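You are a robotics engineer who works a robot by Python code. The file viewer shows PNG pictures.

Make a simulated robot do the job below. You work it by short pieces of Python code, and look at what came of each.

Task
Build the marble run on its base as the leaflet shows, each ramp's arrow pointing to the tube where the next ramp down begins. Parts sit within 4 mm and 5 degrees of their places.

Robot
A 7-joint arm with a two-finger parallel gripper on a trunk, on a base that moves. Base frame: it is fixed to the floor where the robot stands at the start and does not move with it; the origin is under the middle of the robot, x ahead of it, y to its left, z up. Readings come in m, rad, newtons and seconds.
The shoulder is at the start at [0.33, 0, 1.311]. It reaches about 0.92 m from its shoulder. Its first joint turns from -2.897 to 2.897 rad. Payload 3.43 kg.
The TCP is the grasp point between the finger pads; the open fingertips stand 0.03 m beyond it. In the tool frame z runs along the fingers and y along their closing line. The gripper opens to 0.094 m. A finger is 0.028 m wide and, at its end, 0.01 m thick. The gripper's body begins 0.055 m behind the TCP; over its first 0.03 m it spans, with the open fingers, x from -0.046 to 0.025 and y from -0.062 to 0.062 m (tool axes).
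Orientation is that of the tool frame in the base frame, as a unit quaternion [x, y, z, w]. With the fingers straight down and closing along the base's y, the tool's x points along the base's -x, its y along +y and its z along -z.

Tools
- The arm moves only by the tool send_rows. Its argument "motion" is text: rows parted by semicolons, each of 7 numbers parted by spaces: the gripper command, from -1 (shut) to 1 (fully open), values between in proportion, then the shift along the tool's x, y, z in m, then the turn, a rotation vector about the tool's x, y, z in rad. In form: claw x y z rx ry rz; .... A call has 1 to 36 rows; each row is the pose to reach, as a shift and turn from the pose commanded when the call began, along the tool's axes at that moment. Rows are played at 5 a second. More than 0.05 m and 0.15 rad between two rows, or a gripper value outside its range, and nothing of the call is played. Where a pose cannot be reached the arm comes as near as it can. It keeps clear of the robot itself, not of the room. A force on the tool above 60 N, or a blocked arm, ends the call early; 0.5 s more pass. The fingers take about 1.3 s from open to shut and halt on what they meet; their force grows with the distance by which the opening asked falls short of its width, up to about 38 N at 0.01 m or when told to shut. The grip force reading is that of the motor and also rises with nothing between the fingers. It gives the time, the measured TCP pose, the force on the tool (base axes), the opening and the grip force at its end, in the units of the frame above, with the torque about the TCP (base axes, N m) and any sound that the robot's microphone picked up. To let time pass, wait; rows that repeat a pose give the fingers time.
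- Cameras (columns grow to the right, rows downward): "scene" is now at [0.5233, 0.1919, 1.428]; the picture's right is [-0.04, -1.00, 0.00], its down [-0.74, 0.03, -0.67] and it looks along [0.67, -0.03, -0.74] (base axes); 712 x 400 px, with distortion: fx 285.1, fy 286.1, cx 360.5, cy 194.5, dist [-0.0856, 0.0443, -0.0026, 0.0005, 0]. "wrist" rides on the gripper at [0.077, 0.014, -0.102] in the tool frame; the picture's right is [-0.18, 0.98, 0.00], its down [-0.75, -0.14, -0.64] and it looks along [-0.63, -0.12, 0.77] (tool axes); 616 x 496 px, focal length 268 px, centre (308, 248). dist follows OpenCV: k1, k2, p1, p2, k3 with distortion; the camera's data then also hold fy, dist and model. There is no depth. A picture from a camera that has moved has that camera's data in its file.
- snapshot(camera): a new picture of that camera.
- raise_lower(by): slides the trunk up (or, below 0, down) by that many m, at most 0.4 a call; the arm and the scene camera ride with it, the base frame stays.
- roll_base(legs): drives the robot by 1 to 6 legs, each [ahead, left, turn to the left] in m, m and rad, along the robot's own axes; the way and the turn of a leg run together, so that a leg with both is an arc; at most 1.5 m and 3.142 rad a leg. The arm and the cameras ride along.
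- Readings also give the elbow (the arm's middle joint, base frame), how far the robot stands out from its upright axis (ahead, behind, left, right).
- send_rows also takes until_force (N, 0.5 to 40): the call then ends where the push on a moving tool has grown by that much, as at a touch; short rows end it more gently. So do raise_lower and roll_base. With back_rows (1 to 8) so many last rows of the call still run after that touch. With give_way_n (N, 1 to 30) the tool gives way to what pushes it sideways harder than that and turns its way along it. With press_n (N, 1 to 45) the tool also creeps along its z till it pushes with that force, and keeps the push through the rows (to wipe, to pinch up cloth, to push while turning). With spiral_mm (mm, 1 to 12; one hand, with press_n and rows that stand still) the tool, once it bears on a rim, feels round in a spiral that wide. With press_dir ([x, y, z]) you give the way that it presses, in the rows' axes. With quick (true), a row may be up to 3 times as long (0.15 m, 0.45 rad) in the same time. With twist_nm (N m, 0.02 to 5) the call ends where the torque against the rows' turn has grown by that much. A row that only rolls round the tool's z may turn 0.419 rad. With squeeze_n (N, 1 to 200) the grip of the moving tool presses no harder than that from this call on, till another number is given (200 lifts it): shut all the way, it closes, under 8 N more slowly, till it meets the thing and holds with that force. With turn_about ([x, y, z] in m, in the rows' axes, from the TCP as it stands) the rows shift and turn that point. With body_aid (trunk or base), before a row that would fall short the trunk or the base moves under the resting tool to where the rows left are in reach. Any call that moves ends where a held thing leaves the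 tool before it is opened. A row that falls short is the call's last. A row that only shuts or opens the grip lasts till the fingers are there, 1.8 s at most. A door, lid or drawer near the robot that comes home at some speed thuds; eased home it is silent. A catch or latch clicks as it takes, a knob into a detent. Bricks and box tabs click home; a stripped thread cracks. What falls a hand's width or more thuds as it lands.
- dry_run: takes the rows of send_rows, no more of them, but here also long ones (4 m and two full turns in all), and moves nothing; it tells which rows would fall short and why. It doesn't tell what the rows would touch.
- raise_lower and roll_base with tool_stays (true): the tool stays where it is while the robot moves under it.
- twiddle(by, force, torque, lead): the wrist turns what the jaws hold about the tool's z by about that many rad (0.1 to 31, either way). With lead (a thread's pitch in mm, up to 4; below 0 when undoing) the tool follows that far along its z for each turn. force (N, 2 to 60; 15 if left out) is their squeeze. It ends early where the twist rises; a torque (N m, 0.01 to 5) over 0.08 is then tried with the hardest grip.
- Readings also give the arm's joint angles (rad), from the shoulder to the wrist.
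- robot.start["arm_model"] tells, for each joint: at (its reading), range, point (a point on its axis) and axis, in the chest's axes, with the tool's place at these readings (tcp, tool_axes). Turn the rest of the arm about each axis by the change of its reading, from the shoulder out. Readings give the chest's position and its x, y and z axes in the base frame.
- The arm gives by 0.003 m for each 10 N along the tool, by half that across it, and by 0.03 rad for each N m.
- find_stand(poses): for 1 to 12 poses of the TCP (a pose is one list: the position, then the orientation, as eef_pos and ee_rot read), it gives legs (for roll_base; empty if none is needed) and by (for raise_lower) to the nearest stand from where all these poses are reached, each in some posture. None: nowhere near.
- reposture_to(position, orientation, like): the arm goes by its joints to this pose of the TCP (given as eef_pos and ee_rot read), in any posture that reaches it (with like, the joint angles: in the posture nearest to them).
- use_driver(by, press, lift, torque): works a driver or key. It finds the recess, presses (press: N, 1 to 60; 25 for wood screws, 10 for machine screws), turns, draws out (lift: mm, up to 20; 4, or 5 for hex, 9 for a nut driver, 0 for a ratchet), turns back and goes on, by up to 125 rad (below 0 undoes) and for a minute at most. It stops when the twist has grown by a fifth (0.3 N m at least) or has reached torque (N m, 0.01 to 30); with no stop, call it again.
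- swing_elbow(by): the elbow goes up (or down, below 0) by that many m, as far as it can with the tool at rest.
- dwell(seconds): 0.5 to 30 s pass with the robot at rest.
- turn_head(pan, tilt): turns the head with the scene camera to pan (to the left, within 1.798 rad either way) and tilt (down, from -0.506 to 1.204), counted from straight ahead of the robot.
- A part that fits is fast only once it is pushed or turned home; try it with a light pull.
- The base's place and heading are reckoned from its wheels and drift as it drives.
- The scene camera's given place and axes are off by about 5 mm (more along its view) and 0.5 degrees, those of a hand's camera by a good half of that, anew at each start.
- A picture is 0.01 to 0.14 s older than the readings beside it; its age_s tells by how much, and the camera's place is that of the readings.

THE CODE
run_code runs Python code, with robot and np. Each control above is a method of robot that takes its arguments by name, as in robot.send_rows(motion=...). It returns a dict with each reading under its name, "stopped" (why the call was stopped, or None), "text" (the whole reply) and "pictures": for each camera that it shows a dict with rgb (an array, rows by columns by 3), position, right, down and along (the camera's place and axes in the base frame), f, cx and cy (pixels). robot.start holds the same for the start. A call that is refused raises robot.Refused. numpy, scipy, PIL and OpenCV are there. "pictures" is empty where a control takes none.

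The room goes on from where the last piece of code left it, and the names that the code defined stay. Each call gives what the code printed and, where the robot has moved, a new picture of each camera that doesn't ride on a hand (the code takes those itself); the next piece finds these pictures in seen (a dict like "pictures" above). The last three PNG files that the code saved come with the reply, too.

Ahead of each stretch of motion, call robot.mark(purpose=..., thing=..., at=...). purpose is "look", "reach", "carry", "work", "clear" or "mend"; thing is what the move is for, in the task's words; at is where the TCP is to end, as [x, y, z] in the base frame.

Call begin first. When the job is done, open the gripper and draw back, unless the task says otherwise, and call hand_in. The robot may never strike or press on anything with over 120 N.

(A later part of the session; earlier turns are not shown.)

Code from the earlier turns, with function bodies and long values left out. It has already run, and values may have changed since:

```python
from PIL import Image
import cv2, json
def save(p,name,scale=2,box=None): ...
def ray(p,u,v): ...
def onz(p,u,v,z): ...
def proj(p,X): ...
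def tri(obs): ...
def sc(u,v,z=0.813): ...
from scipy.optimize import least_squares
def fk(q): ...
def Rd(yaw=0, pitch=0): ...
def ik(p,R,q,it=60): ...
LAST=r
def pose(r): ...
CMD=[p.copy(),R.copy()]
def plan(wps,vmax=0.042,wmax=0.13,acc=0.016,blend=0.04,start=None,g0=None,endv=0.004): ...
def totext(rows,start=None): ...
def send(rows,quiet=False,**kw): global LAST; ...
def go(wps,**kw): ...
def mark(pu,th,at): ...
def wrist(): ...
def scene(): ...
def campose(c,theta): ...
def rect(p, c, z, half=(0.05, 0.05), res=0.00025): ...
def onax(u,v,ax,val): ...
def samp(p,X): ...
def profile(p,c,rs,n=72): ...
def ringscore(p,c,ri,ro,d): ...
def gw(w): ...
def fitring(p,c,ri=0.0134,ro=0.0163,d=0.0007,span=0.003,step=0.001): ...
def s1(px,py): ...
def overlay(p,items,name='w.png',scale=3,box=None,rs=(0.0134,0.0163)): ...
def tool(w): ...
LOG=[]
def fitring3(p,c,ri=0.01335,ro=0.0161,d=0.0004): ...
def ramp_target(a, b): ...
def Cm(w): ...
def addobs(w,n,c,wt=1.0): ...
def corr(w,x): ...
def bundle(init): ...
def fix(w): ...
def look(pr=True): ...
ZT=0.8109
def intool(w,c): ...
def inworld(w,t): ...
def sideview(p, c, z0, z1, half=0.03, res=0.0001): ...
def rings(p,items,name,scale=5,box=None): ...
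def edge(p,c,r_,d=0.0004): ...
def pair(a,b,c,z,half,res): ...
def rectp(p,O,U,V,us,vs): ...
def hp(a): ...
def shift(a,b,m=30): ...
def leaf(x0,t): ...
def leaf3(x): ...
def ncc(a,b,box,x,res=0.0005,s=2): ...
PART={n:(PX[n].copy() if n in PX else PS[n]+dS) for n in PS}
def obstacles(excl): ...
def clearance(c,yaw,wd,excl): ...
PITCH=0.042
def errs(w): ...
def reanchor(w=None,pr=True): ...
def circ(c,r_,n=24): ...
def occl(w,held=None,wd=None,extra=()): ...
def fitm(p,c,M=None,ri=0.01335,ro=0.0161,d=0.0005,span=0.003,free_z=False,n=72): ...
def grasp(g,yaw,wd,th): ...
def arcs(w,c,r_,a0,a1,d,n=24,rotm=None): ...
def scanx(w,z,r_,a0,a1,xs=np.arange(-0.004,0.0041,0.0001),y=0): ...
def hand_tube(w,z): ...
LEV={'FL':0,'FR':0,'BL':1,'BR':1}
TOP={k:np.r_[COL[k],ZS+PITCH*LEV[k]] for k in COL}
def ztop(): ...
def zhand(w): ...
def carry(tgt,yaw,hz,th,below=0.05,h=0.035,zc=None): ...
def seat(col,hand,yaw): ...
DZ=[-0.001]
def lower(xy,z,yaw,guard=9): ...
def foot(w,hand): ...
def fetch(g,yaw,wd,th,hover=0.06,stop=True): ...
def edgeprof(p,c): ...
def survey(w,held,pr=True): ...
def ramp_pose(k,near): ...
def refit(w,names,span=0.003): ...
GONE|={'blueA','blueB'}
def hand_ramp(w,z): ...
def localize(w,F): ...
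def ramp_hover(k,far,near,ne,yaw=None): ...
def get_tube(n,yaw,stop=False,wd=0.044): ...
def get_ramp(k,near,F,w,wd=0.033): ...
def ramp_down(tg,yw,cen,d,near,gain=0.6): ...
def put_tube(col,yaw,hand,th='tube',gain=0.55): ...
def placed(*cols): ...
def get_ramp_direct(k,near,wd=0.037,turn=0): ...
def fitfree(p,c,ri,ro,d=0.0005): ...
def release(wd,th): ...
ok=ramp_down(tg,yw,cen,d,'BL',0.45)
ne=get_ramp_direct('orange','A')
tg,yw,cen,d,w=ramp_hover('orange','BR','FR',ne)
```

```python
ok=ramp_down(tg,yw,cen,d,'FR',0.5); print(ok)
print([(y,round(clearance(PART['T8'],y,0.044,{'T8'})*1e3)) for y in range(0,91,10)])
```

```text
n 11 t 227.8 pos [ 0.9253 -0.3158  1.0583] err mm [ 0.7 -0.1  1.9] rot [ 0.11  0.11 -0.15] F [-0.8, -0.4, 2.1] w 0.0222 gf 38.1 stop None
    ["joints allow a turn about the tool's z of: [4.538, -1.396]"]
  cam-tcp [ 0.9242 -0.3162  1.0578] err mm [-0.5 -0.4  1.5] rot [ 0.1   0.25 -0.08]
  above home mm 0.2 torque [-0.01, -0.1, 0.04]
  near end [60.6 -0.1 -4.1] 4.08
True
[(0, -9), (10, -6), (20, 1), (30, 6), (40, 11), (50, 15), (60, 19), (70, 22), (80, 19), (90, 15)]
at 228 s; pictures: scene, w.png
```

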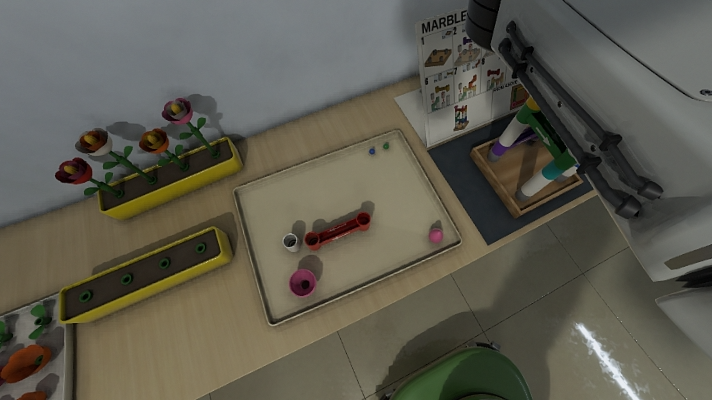

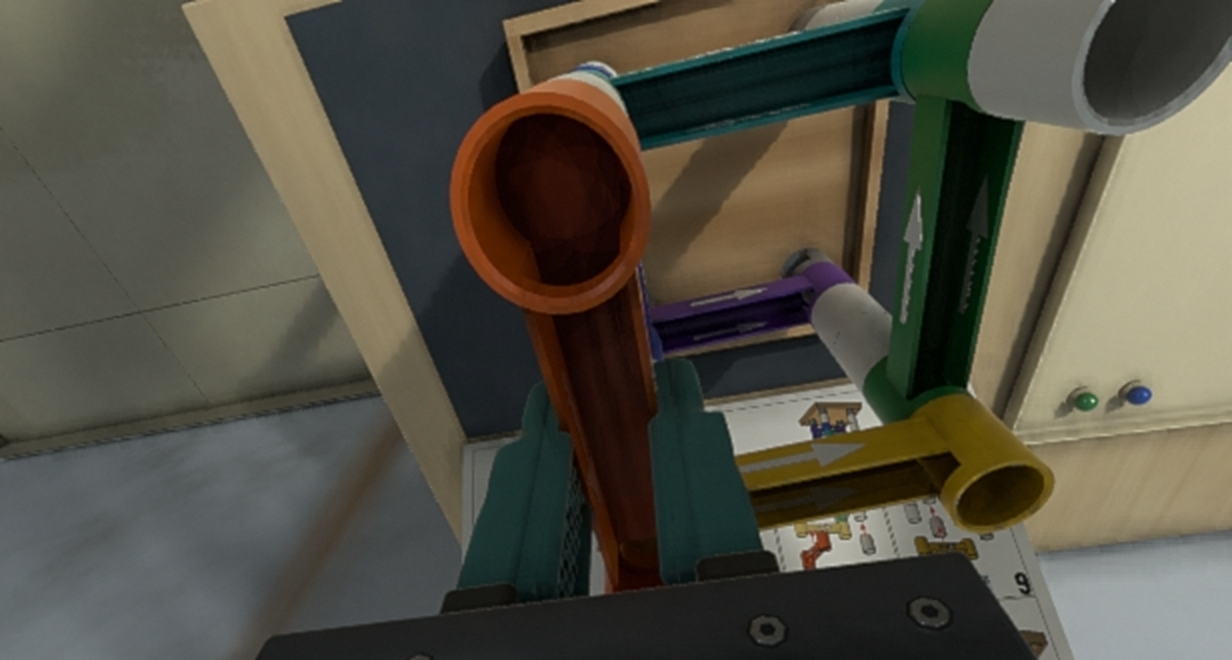

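```python
print(robot.dry_run(motion=totext([(np.array([0.863,-0.1,1.15]),Rd(30),0),(np.array([0.863,-0.196,1.15]),Rd(30),0),(np.array([0.863,-0.196,1.06]),Rd(30),0),(np.array([0.863,-0.196,1.23]),Rd(-60),0),(np.array([0.863,-0.316,1.23]),Rd(-60),0)]))['text'])
release(0.044,'orange ramp'); placed('FR','BR')
hand=get_tube('T8',52)
ok=put_tube('FL',30,hand); print(ok,LAST['joint angles'],LEV)
```

```text
every row is in reach
n 1 t 228.8 pos [ 0.9256 -0.3159  1.0579] err mm [ 1.  -0.2  1.5] rot [ 0.11  0.11 -0.03] F [-0.7, 0.5, -0.8] w 0.0442 gf 0.1 stop None
    ['mean force: [-0.09, -0.23, 0.27]', "joints allow a turn about the tool's z of: [4.538, -1.396]"]
T8 clearance 15.9
n 25 t 234.9 pos [0.991  0.3445 0.8146] err mm [ 1.  -1.7  1.7] rot [ 0.05  0.15 -0.15] F [-0.5, -0.1, 0.5] w 0.0304 gf 38.1 stop None
    ["joints allow a turn about the tool's z of: [4.189, -2.618]"]
  cam-tcp [0.9906 0.3441 0.8137] err mm [ 0.7 -2.1  0.8] rot [-0.04  0.23 -0.07]
  anchor mm [-0.  -0.1  0.1] deg [ 0.01  0.02 -0.03] left [ 0.8 -1.8  1.2] [-0.    0.18 -0.08]
  hand x -1.3 -0.7 -0.9 z 2.7
n 20 t 239.4 pos [ 0.8597 -0.1969  1.1095] err mm [-2.8 -0.5  1.8] rot [-0.22 -0.06  0.13] F [-0.3, 0.0, -0.7] w 0.0303 gf 38.0 stop None
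    ["joints allow a turn about the tool's z of: [5.411, -0.524]"]
  cam-tcp [ 0.8601 -0.1981  1.1085] err mm [-2.3 -1.7  0.8] rot [-0.19  0.01  0.16]
  anchor mm [-0.1 -0.3  0.2] deg [-0.01 -0.02 -0.02] left [-2.3 -0.8  1.1] [-0.2  -0.    0.17]
  hand x -1.5 -0.7 -0.8 z 2.7
    FL [ 1.  -0.8  0. ] 3.0 0.56
    FR [ 1.1 -1.1  0. ] 3.53 1.0
    BR [ 1.5 -0.6  0. ] 2.86 1.0
  shift [  3.8   1.2 -39.8]
Traceback (most recent call last):
  File "code60", line 5, in <module>
    ok=put_tube('FL',30,hand); print(ok,LAST['joint angles'],LEV)
  File "code46", line 10, in put_tube
    assert np.linalg.norm(d[:2])<0.004 and F[col][1]>2.0
           ^^^^^^^^^^^^^^^^^^^^^^^^^^^^^^^^^^^^^^^^^^^^^
AssertionError
at 239 s; pictures: scene, a.png
```

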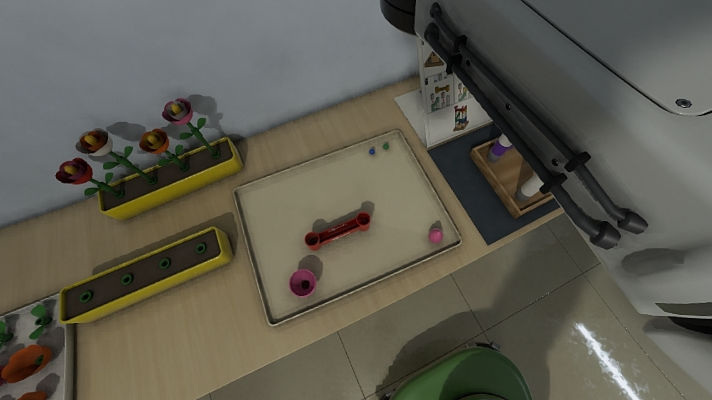

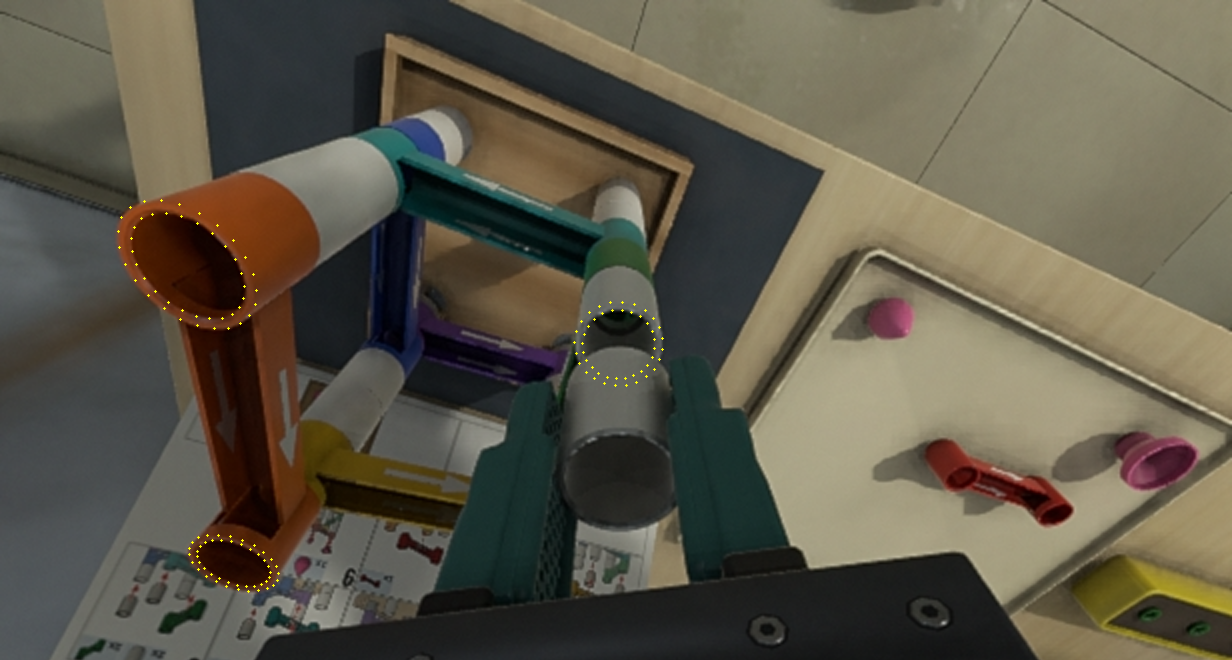

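```python
w=LOG[-1][0]; hand=hand_tube(w,hand[2]); tg=seat('FL',hand,30)
held=[(hand,0.0162,hand[2],hand[2]+PITCH),(hand,0.013,hand[2],hand[2]+0.05)]
F0=survey(w,held)
xy=CMD[0][:2]+[0.0019,0.0006]
r=go([(np.r_[xy,tg[2]+0.016],Rd(30),-1)],vmax=0.008,acc=0.004,endv=0.003)
w=look(); F=survey(w,held)
ref=np.mean([F[n][0]-F0[n][0] for n in ('FR','BR') if n in F],0); d=F0['FL'][0]+ref-foot(w,hand); print(ref*1e3,d*1e3)
overlay(w,[f[0] for f in F.values()],'a.png',scale=2,box=(0,0,616,330))
```

```text
hand x -1.5 -0.7 -0.8 z 2.7
    FL [ 1.  -0.8  0. ] 3.0 0.56
    FR [ 1.1 -1.1  0. ] 3.53 1.0
    BR [ 1.5 -0.6  0. ] 2.86 1.0
n 5 t 240.9 pos [ 0.8646 -0.1963  1.0813] err mm [ 0.5 -0.2  0.6] rot [-0.22 -0.06  0.13] F [-0.4, -0.4, -0.5] w 0.0303 gf 38.9 stop None
    ["joints allow a turn about the tool's z of: [5.411, -0.698]"]
  cam-tcp [ 0.8642 -0.1943  1.0811] err mm [0.2 1.8 0.4] rot [-0.15  0.1   0.03]
    FL [1.2 1.3 0. ] 3.38 0.42
    FR [1.  0.4 0. ] 3.74 0.92
    BR [2.3 0.4 0. ] 3.04 1.0
[0.3545 1.2729 0.    ] [ -0.2305  -1.495  -12.4281]
at 241 s; pictures: scene, a.png
```

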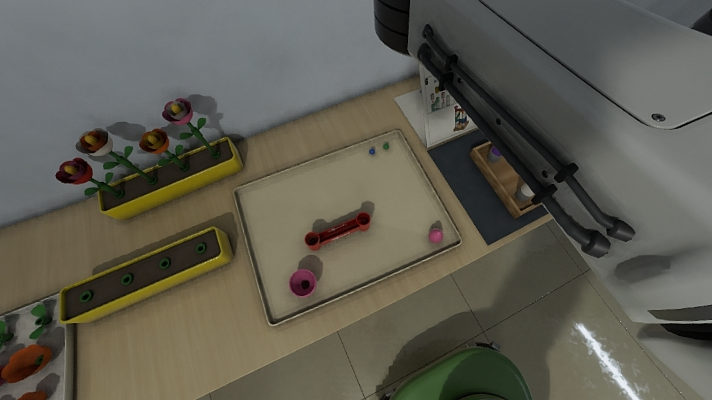

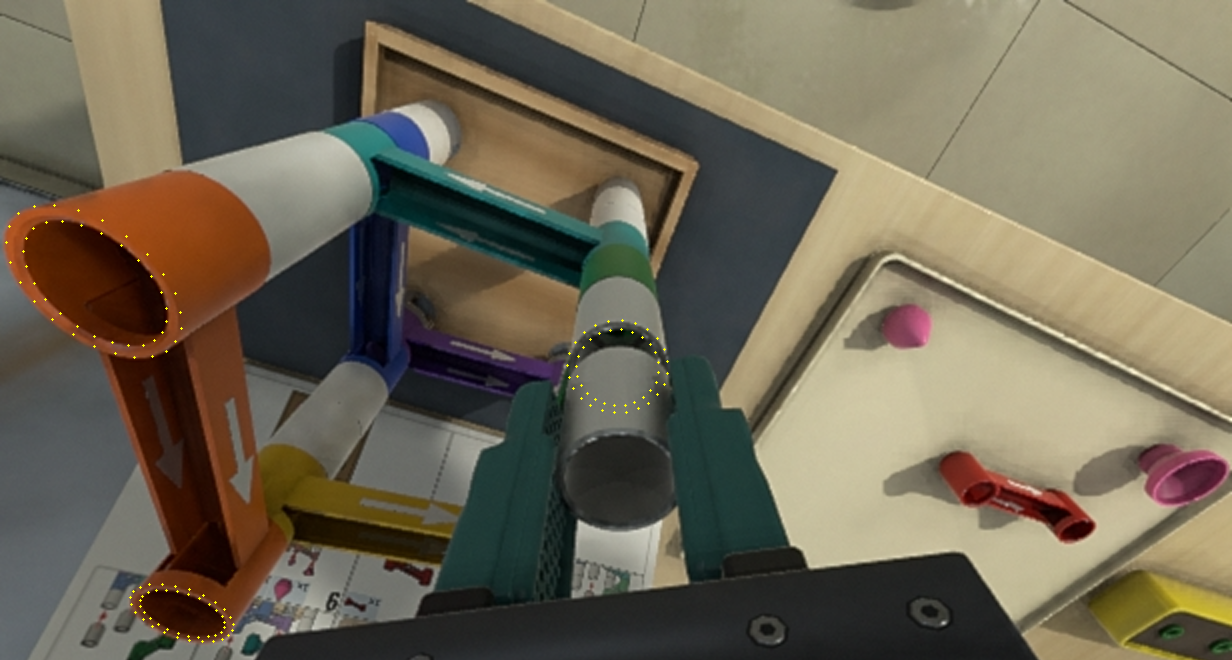

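```python
r=lower(CMD[0][:2]+[-0.0004,-0.0007],tg[2]+DZ[0],30)
w=look(); top=inworld(w,hand); print((top-TOP['FL'])*1e3); hand_tube(w,hand[2]); save(w,'w.png',2,(0,0,616,330))
```

```text
n 9 t 242.9 pos [ 0.8626 -0.1961  1.0658] err mm [-1.1  0.7  2.6] rot [-0.22 -0.06  0.13] F [0.4, 0.0, 3.4] w 0.0303 gf 37.3 stop None
    ["joints allow a turn about the tool's z of: [5.411, -0.698]"]
  cam-tcp [ 0.8653 -0.1965  1.0649] err mm [1.7 0.3 1.7] rot [-0.24 -0.08  0.07]
[ 2.7862 -0.1207 42.2252]
  hand x -1.5 -0.6 -1.3 z 2.7
at 243 s; pictures: scene, w.png
```

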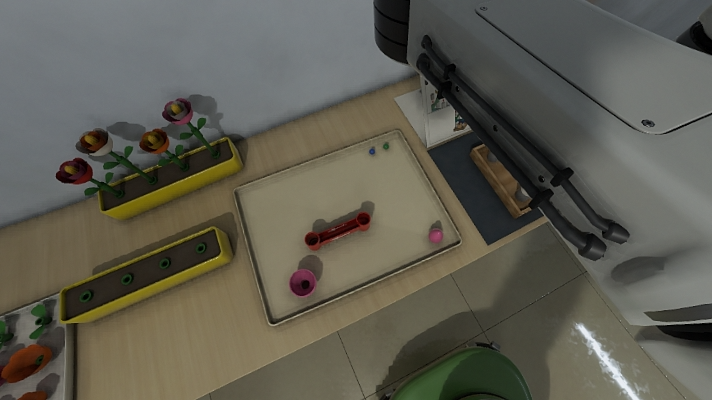

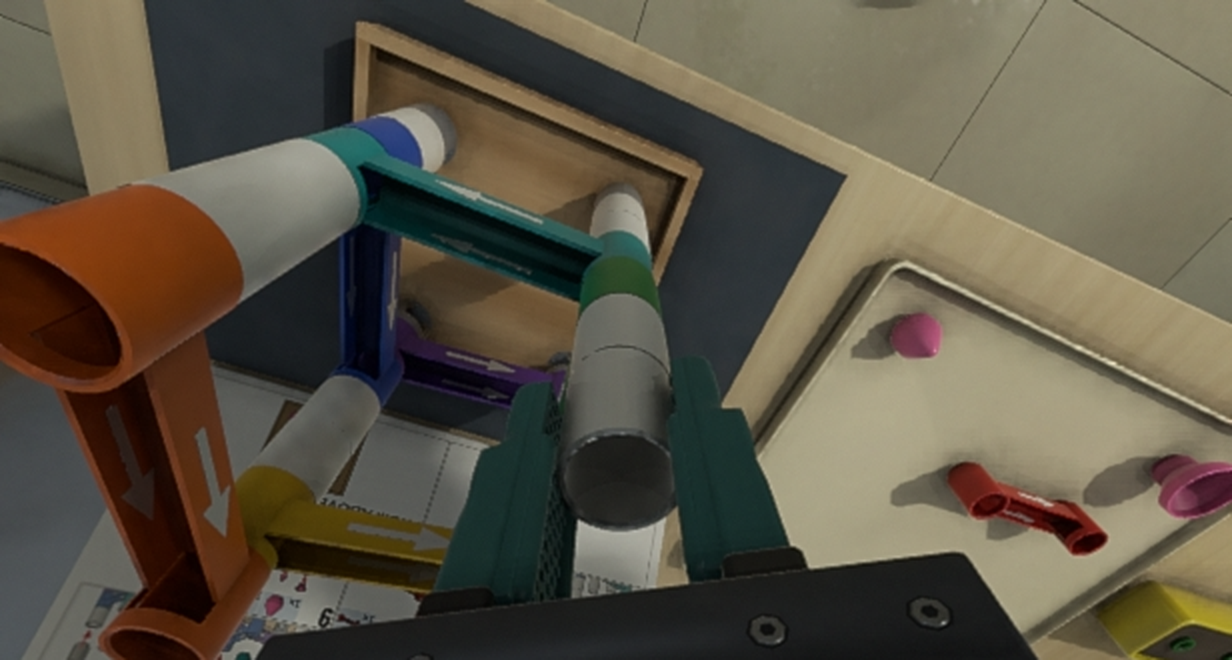

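```python
release(0.044,'tube'); placed('FL'); print(LEV)
ne=get_ramp_direct('red','B')
tg,yw,cen,d,w=ramp_hover('red','FR','FL',ne); print(yw,LAST['joint angles'],LAST['elbow'])
```

```text
n 1 t 243.9 pos [ 0.8647 -0.1964  1.063 ] err mm [ 1.   0.4 -0.2] rot [-0.22 -0.06  0.13] F [0.2, 0.5, -0.3] w 0.0445 gf 0.1 stop None
    ['mean force: [0.53, 0.02, 2.03]', "joints allow a turn about the tool's z of: [5.411, -0.698]"]
{'FL': 6, 'FR': 6, 'BL': 5, 'BR': 6}
red [0.9706 0.2419 0.8109] 87.36706275697499 clearance 75.3
n 21 t 249.2 pos [0.9722 0.2416 0.8069] err mm [ 1.6 -0.3  0. ] rot [-0.08 -0.08  0.04] F [0.4, 0.1, 0.9] w 0.022 gf 38.1 stop None
    ["joints allow a turn about the tool's z of: [3.316, -1.92]"]
  cam-tcp [0.9727 0.2422 0.8071] err mm [2.1 0.3 0.2] rot [-0.15 -0.08  0.03]
  anchor mm [ 0.1  0.  -0. ] deg [-0.01 -0.02  0.  ] left [ 1.7 -0.   0.1] [-0.11 -0.06  0.03]
  near end [61.3  0.  -4. ] 3.84
n 29 t 255.5 pos [ 0.864  -0.2561  1.1271] err mm [ 0.5  1.2 -0.6] rot [0.   0.   0.27] F [0.3, -0.7, 0.0] w 0.022 gf 38.4 stop None
    ["joints allow a turn about the tool's z of: [3.316, -2.618]"]
  cam-tcp [ 0.8629 -0.2587  1.1278] err mm [-0.6 -1.4  0. ] rot [ 0.09 -0.03  0.05]
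  anchor mm [ 0.  -0.  -0.1] deg [ 0.01 -0.01  0.  ] left [-0.  -0.  -0.2] [ 0.03 -0.    0.16]
  near end [61.3  0.  -4. ] 4.21
    BL [-0.7 -1.7  0. ] 4.07 0.62
    BR [ 0.1 -1.1  0. ] 3.08 1.0
  cam noise [-0.3 -1.4  0.1]
  shift [ 0.2 -0. ]
-89.78502228298612 [0.061, 1.599, 1.534, 1.826, -1.607, -1.602, -0.316] [0.9896, 0.05, 1.3234]
at 255 s; pictures: scene, b.png, a.png
```

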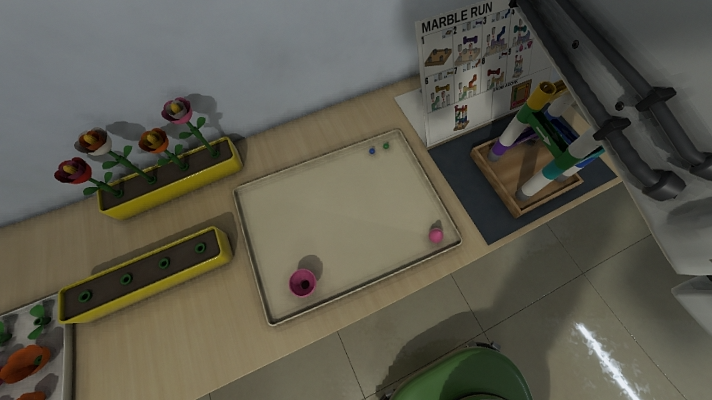

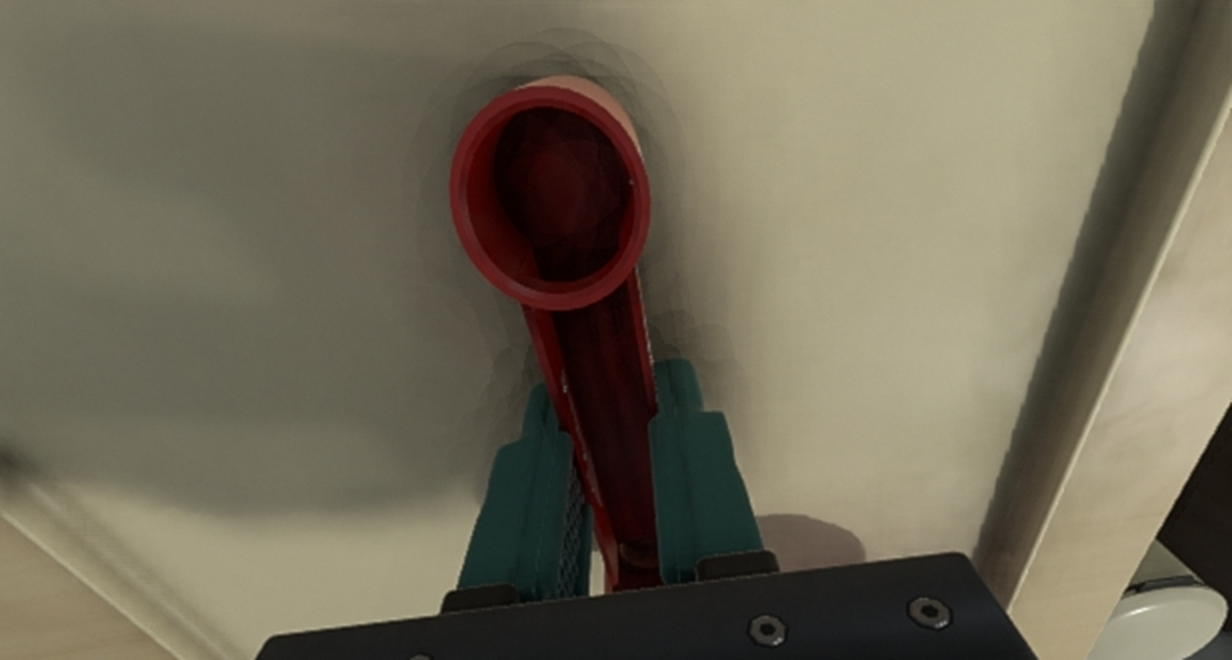

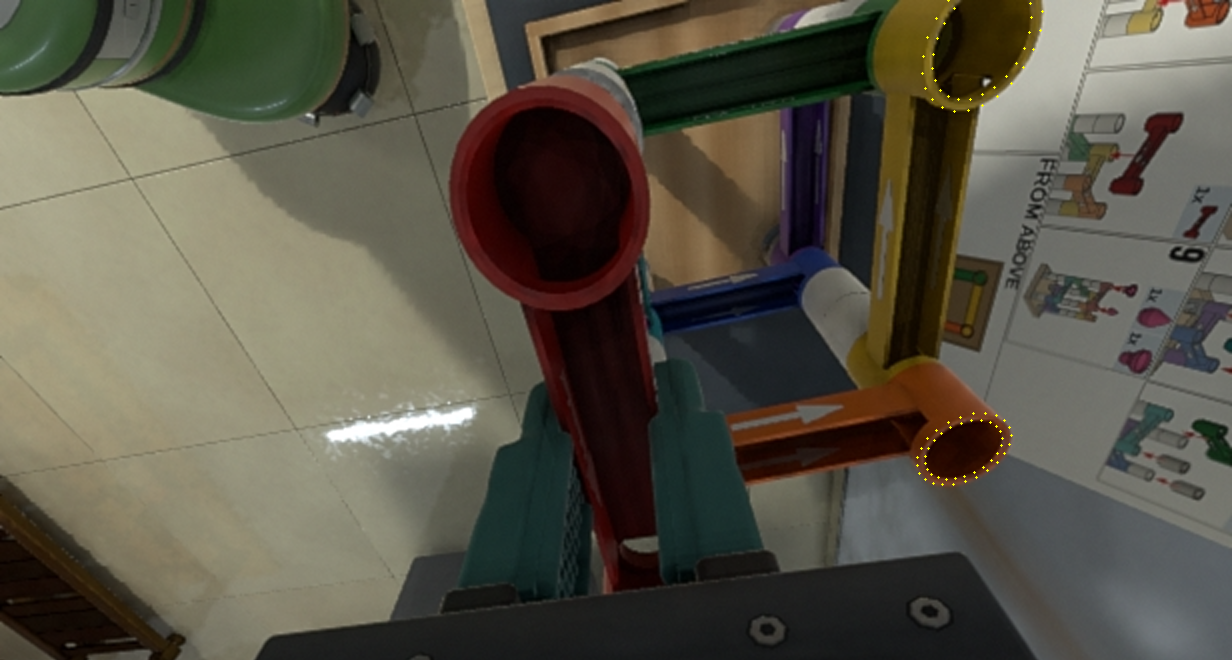

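```python
ok=ramp_down(tg,yw,cen,d+[0.0004,0,0],'FL',0.6); print(ok)
def pinkmask(p):
    a=p['rgb'].astype(float); return (a[...,0]>1.45*a[...,1])&(a[...,2]>1.08*a[...,1])&(a[...,0]>1.1*a[...,2])&(a[...,0]>45)
from scipy.ndimage import label, binary_fill_holes, binary_closing
def blob(p,c):
    m=binary_fill_holes(binary_closing(pinkmask(p),iterations=1)); L,n=label(m); u,v=proj(p,c)[0]
    if not(0<u<615 and 0<v<495): return None
    k=L[int(v),int(u)]
    return None if k==0 else L==k
VC=[];VF=[]
for i,l in enumerate(LOG):
    w_=l[0]
    if 'raw' not in w_: continue
    for V,c in ((VC,np.array([0.871,0.047,0.78])),(VF,np.array([0.898,0.354,0.797]))):
        if (c-w_['position'])@w_['along']<0.02: continue
        b=blob(w_,c)
        if b is not None: V.append((i,w_,b))
def sheet(V,name):
    ims=[]
    for i,w_,b in V:
        v,u=np.nonzero(b); cu,cv_=u.mean(),v.mean(); h=max(np.ptp(u),np.ptp(v))*0.75
        im=Image.fromarray(w_['rgb']).crop((int(cu-h),int(cv_-h),int(cu+h),int(cv_+h))).resize((260,260),Image.LANCZOS); a=np.array(im); cv2.putText(a,str(i),(3,18),0,0.6,(255,255,0),1); ims.append(a)
    while len(ims)%6: ims.append(np.zeros((260,260,3),np.uint8))
    Image.fromarray(np.vstack([np.hstack(ims[k:k+6]) for k in range(0,len(ims),6)])).save(name)
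sheet(VC,'a.png'); sheet(VF,'b.png')
```

```text
n 11 t 257.8 pos [ 0.8653 -0.2571  1.1   ] err mm [1.4 0.3 1.8] rot [0.   0.   0.27] F [0.0, -0.5, 1.8] w 0.022 gf 38.0 stop None
    ["joints allow a turn about the tool's z of: [3.316, -2.618]"]
  cam-tcp [ 0.8643 -0.256   1.0996] err mm [0.4 1.4 1.4] rot [ 0.11 -0.08  0.17]
  above home mm 0.1 torque [0.06, 0.02, 0.02]
  near end [61.3  0.  -4. ] 4.14
True
at 258 s; pictures: scene, w.png, a.png, b.png
```

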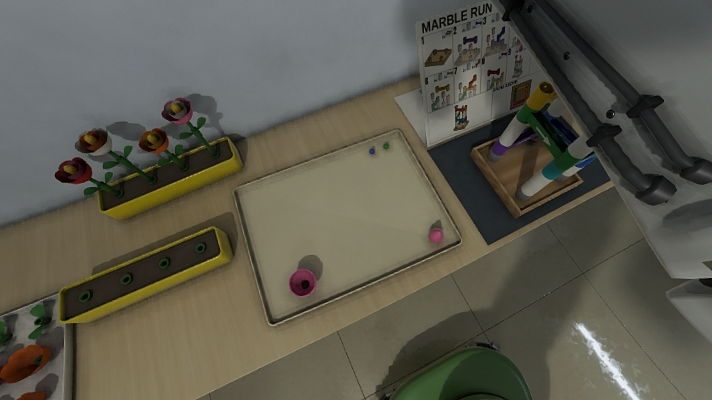

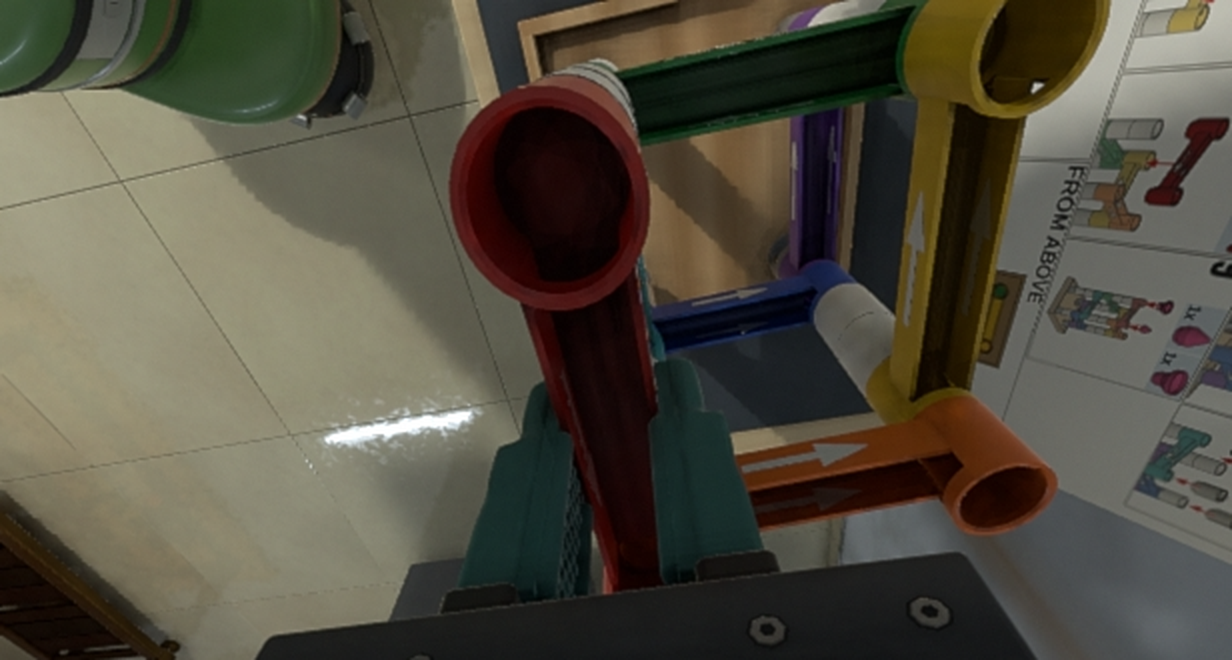

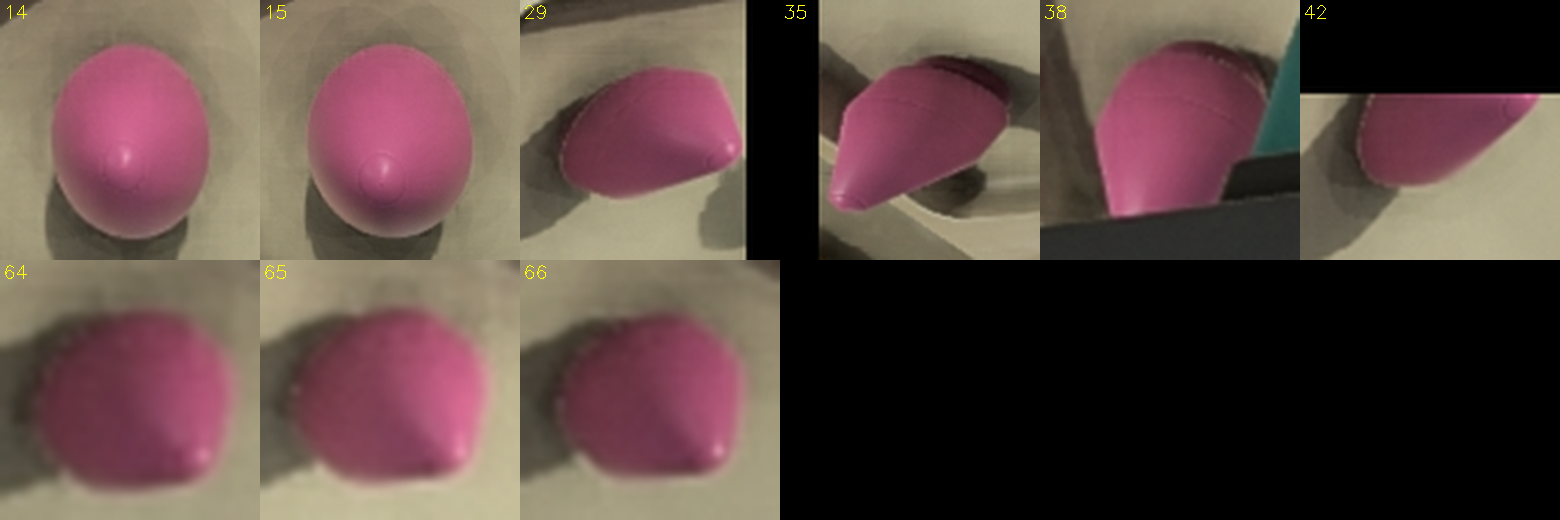

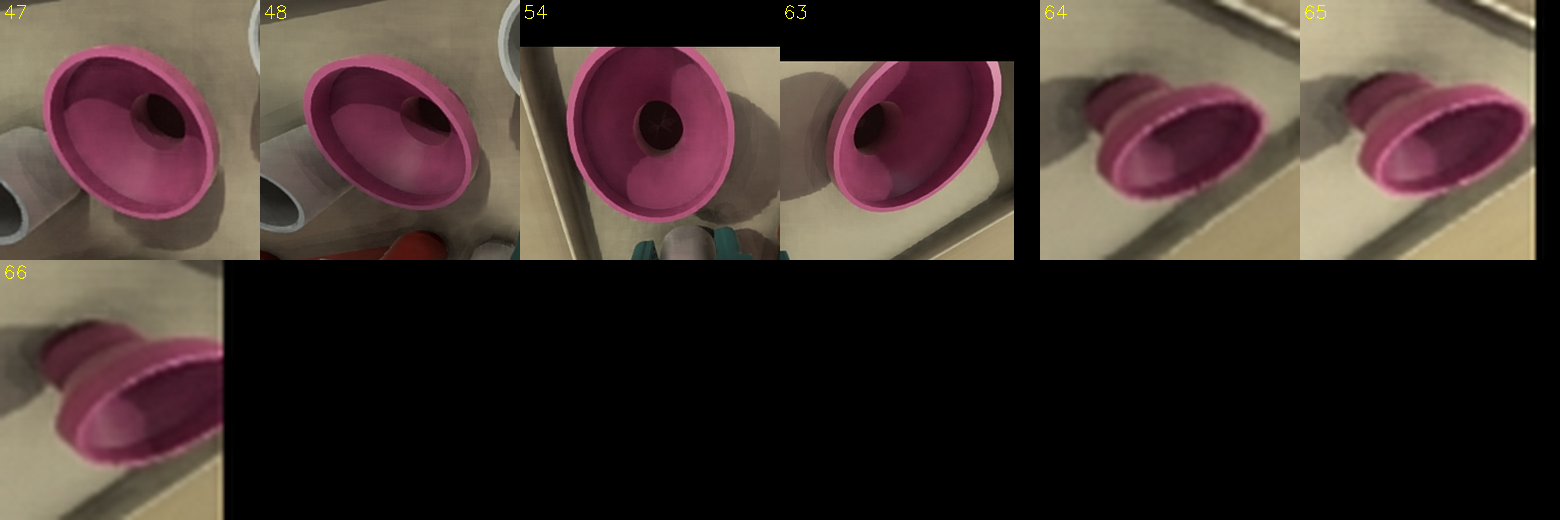

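```python
def cone_pts(x):
    cx,cy,z0,z1,z2,r_=x
    return np.vstack([circ([cx,cy,z0],r_,48),circ([cx,cy,z1],r_,48),circ([cx,cy,z2-0.002],0.003,12),[[cx,cy,z2]]])
def contour(b):
    c=max(cv2.findContours(b.astype(np.uint8),cv2.RETR_EXTERNAL,cv2.CHAIN_APPROX_NONE)[0],key=len)[:,0]+0.5
    return c[(c[:,0]>2)&(c[:,0]<613)&(c[:,1]>2)]
def sd(hull,P):
    return np.array([cv2.pointPolygonTest(hull,(float(a),float(b)),True) for a,b in P])-0.5
use=[(w_,contour(b)[::2]) for i,w_,b in VC if i in (14,15,29,35,64,65)]
def res(x):
    R=[]
    for k,(w_,P) in enumerate(use):
        off=x[6+3*k:9+3*k]; R+=list(sd(cv2.convexHull(proj(w_,cone_pts(x[:6])+off).astype(np.float32)),P)/3)+list(off/0.0009)
    return np.array(R)
o=least_squares(res,np.r_[0.871,0.047,0.769,0.781,0.808,0.016,np.zeros(3*len(use))],diff_step=None,x_scale=0.001,loss='soft_l1',f_scale=0.5,jac=lambda x:np.stack([(res(x+e*1e-4)-res(x-e*1e-4))/2e-4 for e in np.eye(len(x))],1),max_nfev=25)
CONE=o.x[:6]; print(CONE)
for z in (0.803,0.805,0.807,0.809):
    out=[]
    for i,w_,b in VF[:4]:
        c,s_,v=fitm(w_,[0.898,0.354,z],np.zeros((496,616),np.uint8),ri=0.0257,ro=0.028,span=0.004); out.append((c[:2].round(4).tolist(),round(s_,2)))
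    print(z,out)
w35=LOG[35][0]; c=CONE
rings(w35,[([c[0],c[1],c[2]],0.016,(255,255,0)),([c[0],c[1],c[3]],0.016,(0,255,0)),([c[0],c[1],0.761],0.012,(0,255,255))],'a.png',10,(0,int(proj(w35,[c[0],c[1],0.785])[0,1])-40,100,int(proj(w35,[c[0],c[1],0.785])[0,1])+40))
w48=LOG[48][0]
rings(w48,[([0.898,0.3545,0.805],0.028,(255,255,0)),([0.898,0.3545,0.797],0.0257,(0,255,0))],'b.png',6,(20,60,220,240))
```

```text
[0.8698 0.0444 0.7672 0.7818 0.8062 0.0145]
0.803 [([0.8985, 0.3531], np.float64(3.21)), ([0.9003, 0.3512], np.float64(2.67)), ([0.8958, 0.3516], np.float64(3.08)), ([0.8967, 0.3549], np.float64(3.15))]
0.805 [([0.8983, 0.3541], np.float64(3.49)), ([0.8983, 0.3524], np.float64(3.31)), ([0.8968, 0.3525], np.float64(4.03)), ([0.8976, 0.3528], np.float64(4.12))]
0.807 [([0.8979, 0.3551], np.float64(3.27)), ([0.8979, 0.3539], np.float64(3.41)), ([0.8972, 0.3531], np.float64(3.57)), ([0.8982, 0.3515], np.float64(3.64))]
0.809 [([0.8983, 0.356], np.float64(2.71)), ([0.8983, 0.3553], np.float64(2.64)), ([0.8985, 0.3535], np.float64(3.27)), ([0.8993, 0.3493], np.float64(3.42))]
at 258 s; pictures: a.png, b.png
```

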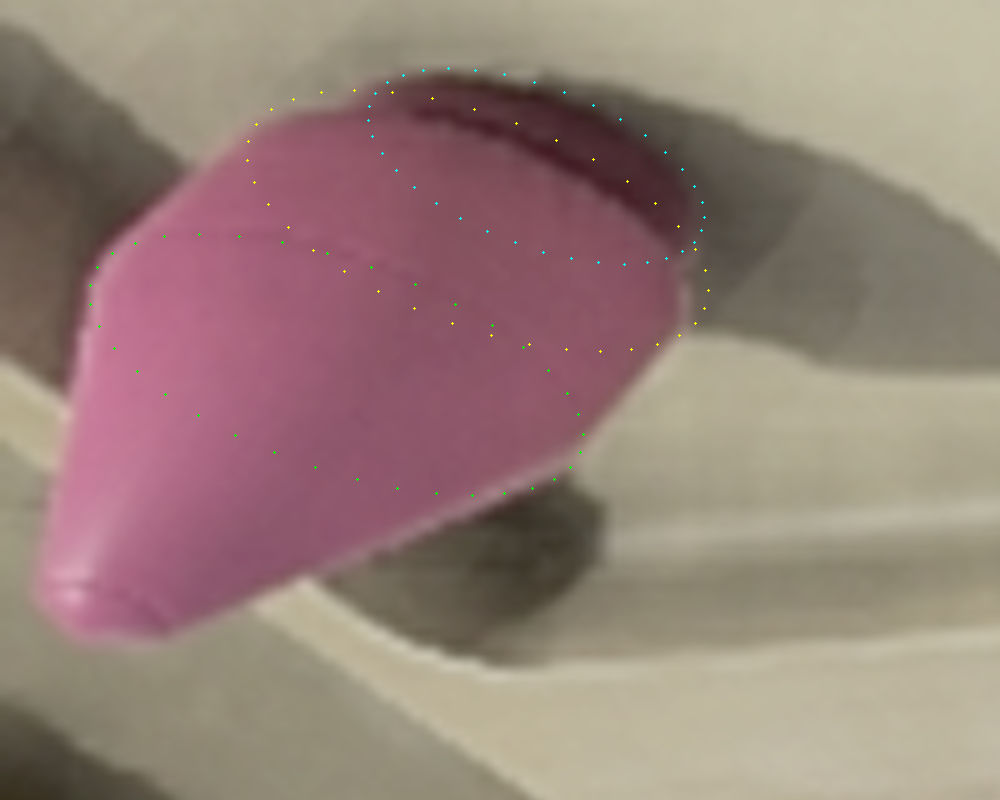

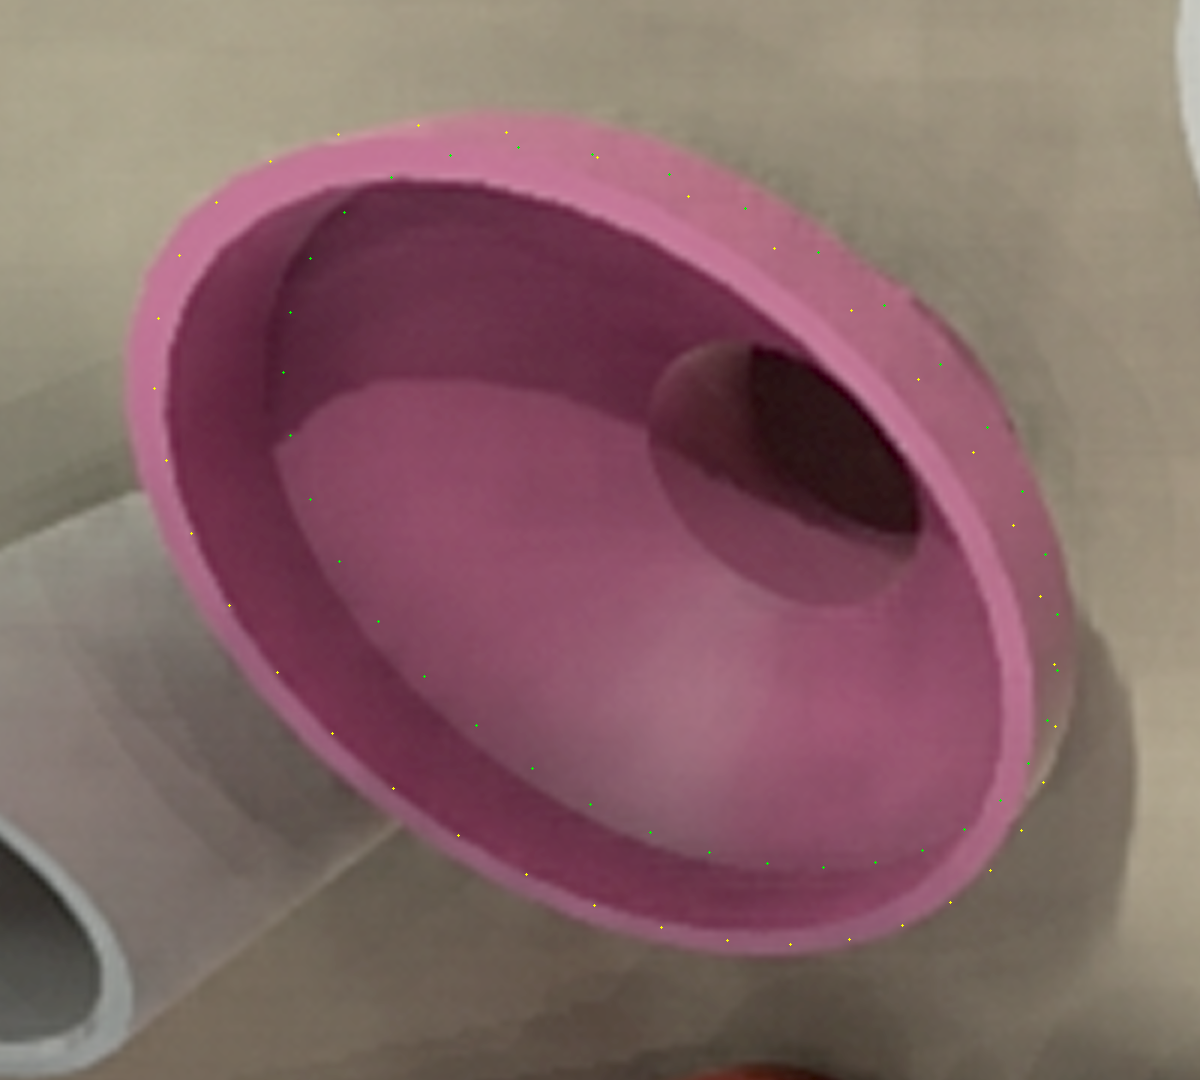

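```python
release(0.044,'red ramp'); placed('FL','FR'); print(LEV)
g=np.array([0.870,0.0445,0.801])
r=fetch(g,-15,0.044,'cone',hover=0.05)
w=look(); reanchor(w)
b=blob(w,np.array([0.87,0.0445,0.785])); P=contour(b)
def fitcone(w,P,x0,dz=0):
    f=lambda x: sd(cv2.convexHull(proj(w,cone_pts([x[0],x[1],0.769+dz,0.782+dz,0.806+dz,x[2]])).astype(np.float32)),P)
    return least_squares(f,x0,x_scale=0.001,loss='soft_l1',f_scale=0.5,jac=lambda x:np.stack([(f(x+e*1e-4)-f(x-e*1e-4))/2e-4 for e in np.eye(3)],1)).x
x=fitcone(w,P,[0.87,0.0445,0.0155]); print(x,intool(w,[x[0],x[1],0.78]))
rings(w,[([x[0],x[1],0.769],x[2],(255,255,0)),([x[0],x[1],0.782],x[2],(0,255,0)),([x[0],x[1],0.804],0.003,(0,255,255))],'w.png',5,(200,100,420,300))
```

```text
n 1 t 258.8 pos [ 0.8645 -0.2565  1.0994] err mm [0.6 0.9 1.2] rot [ 0.08 -0.08  0.27] F [-0.4, 1.3, -0.3] w 0.0442 gf 0.0 stop None
    ['mean force: [0.03, -0.37, 1.54]', "joints allow a turn about the tool's z of: [3.316, -2.618]"]
{'FL': 7, 'FR': 7, 'BL': 5, 'BR': 6}
n 18 t 262.8 pos [0.8686 0.0458 0.8631] err mm [-1.4  1.3  2.2] rot [-0.13 -0.1  -0.17] F [0.3, -0.4, 0.6] w 0.0442 gf 0.0 stop None
    ["joints allow a turn about the tool's z of: [4.712, -2.793]"]
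  cam-tcp [0.8705 0.0447 0.8618] err mm [0.5 0.2 0.9] rot [-0.2  -0.04 -0.15]
  anchor mm [0.1 0.  0. ] deg [-0.02 -0.01 -0.03] left [-0.5  0.7  1.6] [-0.14 -0.06 -0.14]
[0.8718 0.0438 0.0149] [-0.0013 -0.0003  0.0818]
at 263 s; pictures: scene, w.png
```

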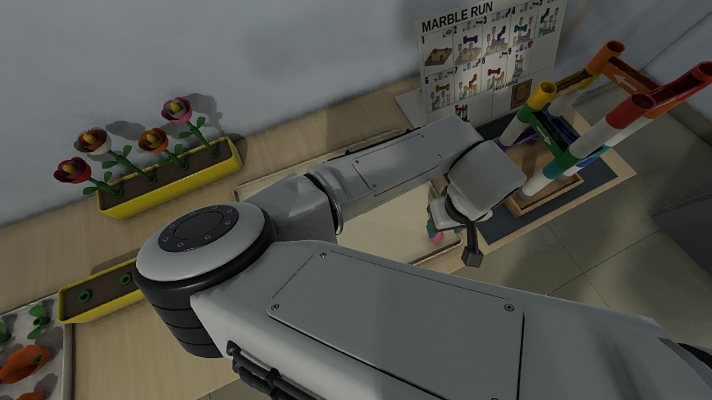

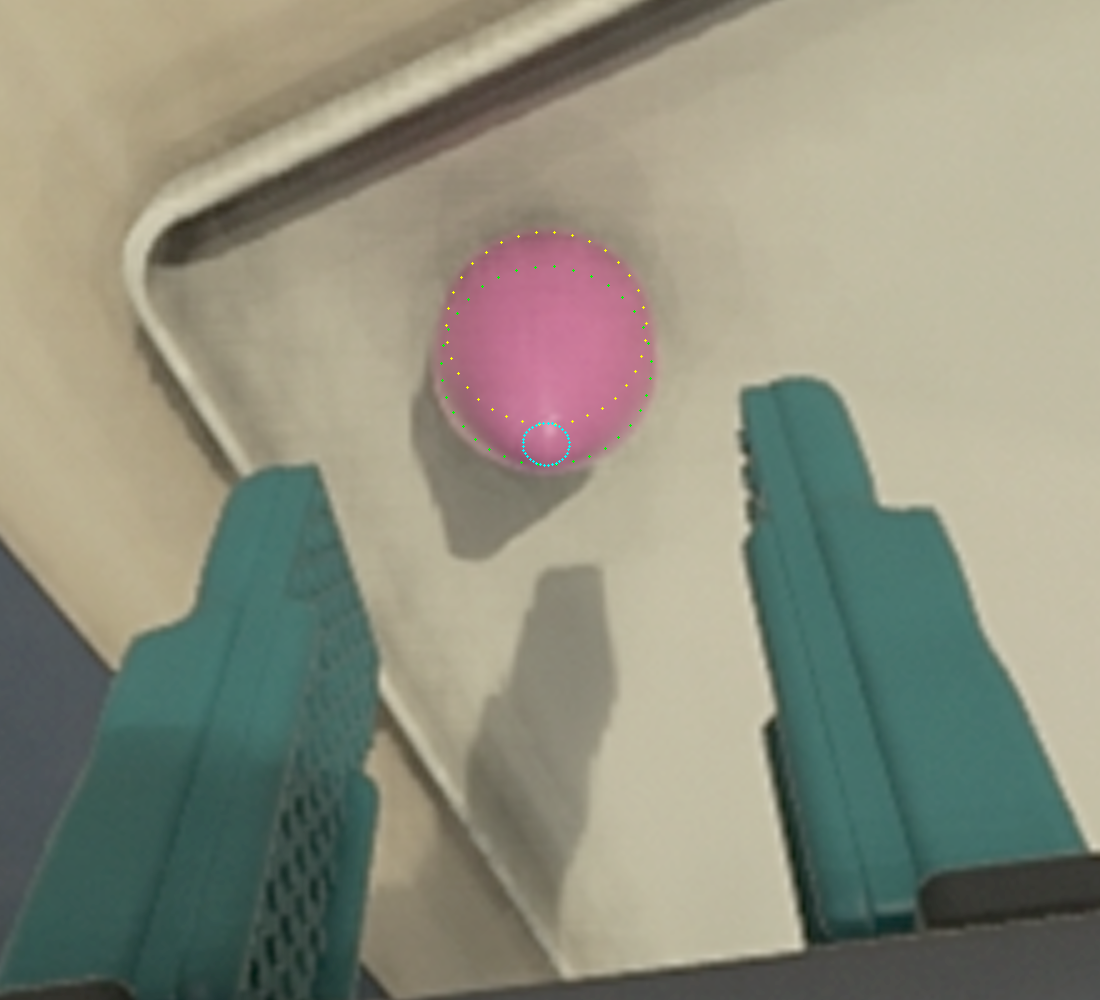

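```python
g=CMD[0]+0.8*(np.array([x[0],x[1],0])-w['T'][0]); g[2]=0.7992
r=grasp(g,-15,0.044,'cone'); GONE.add('cone')
w=look(); reanchor(w); hz=zhand(w)-ZT
print(hz,scanx(w,hz+PITCH,0.016,-45,45),scanx(w,hz+PITCH,0.016,-30,30))
hx=scanx(w,hz+PITCH,0.016,-45,45)[0]/1e3
rings(w,[(inworld(w,[hx,0,hz+PITCH]),0.016,(255,255,0)),(inworld(w,[hx,0,hz+PITCH-0.013]),0.016,(0,255,0)),(inworld(w,[hx,0,hz+PITCH-0.035]),0.003,(0,255,255))],'w.png',8,(245,160,375,280))
```

```text
n 6 t 265.1 pos [0.8716 0.0435 0.8009] err mm [ 0.5 -0.3  1.7] rot [-0.13 -0.1  -0.17] F [-0.3, 0.5, -0.5] w 0.0308 gf 38.2 stop None
    ["joints allow a turn about the tool's z of: [4.538, -2.967]"]
  cam-tcp [0.8718 0.0451 0.7999] err mm [0.7 1.3 0.7] rot [-0.17 -0.01 -0.09]
  anchor mm [ 0.  -0.1  0.2] deg [-0.02 -0.   -0.01] left [0.6 0.6 1. ] [-0.13 -0.05 -0.12]
-0.010991942571927149 (np.float64(0.4), np.float64(0.84)) (np.float64(0.4), np.float64(0.86))
at 265 s; pictures: scene, w.png
```

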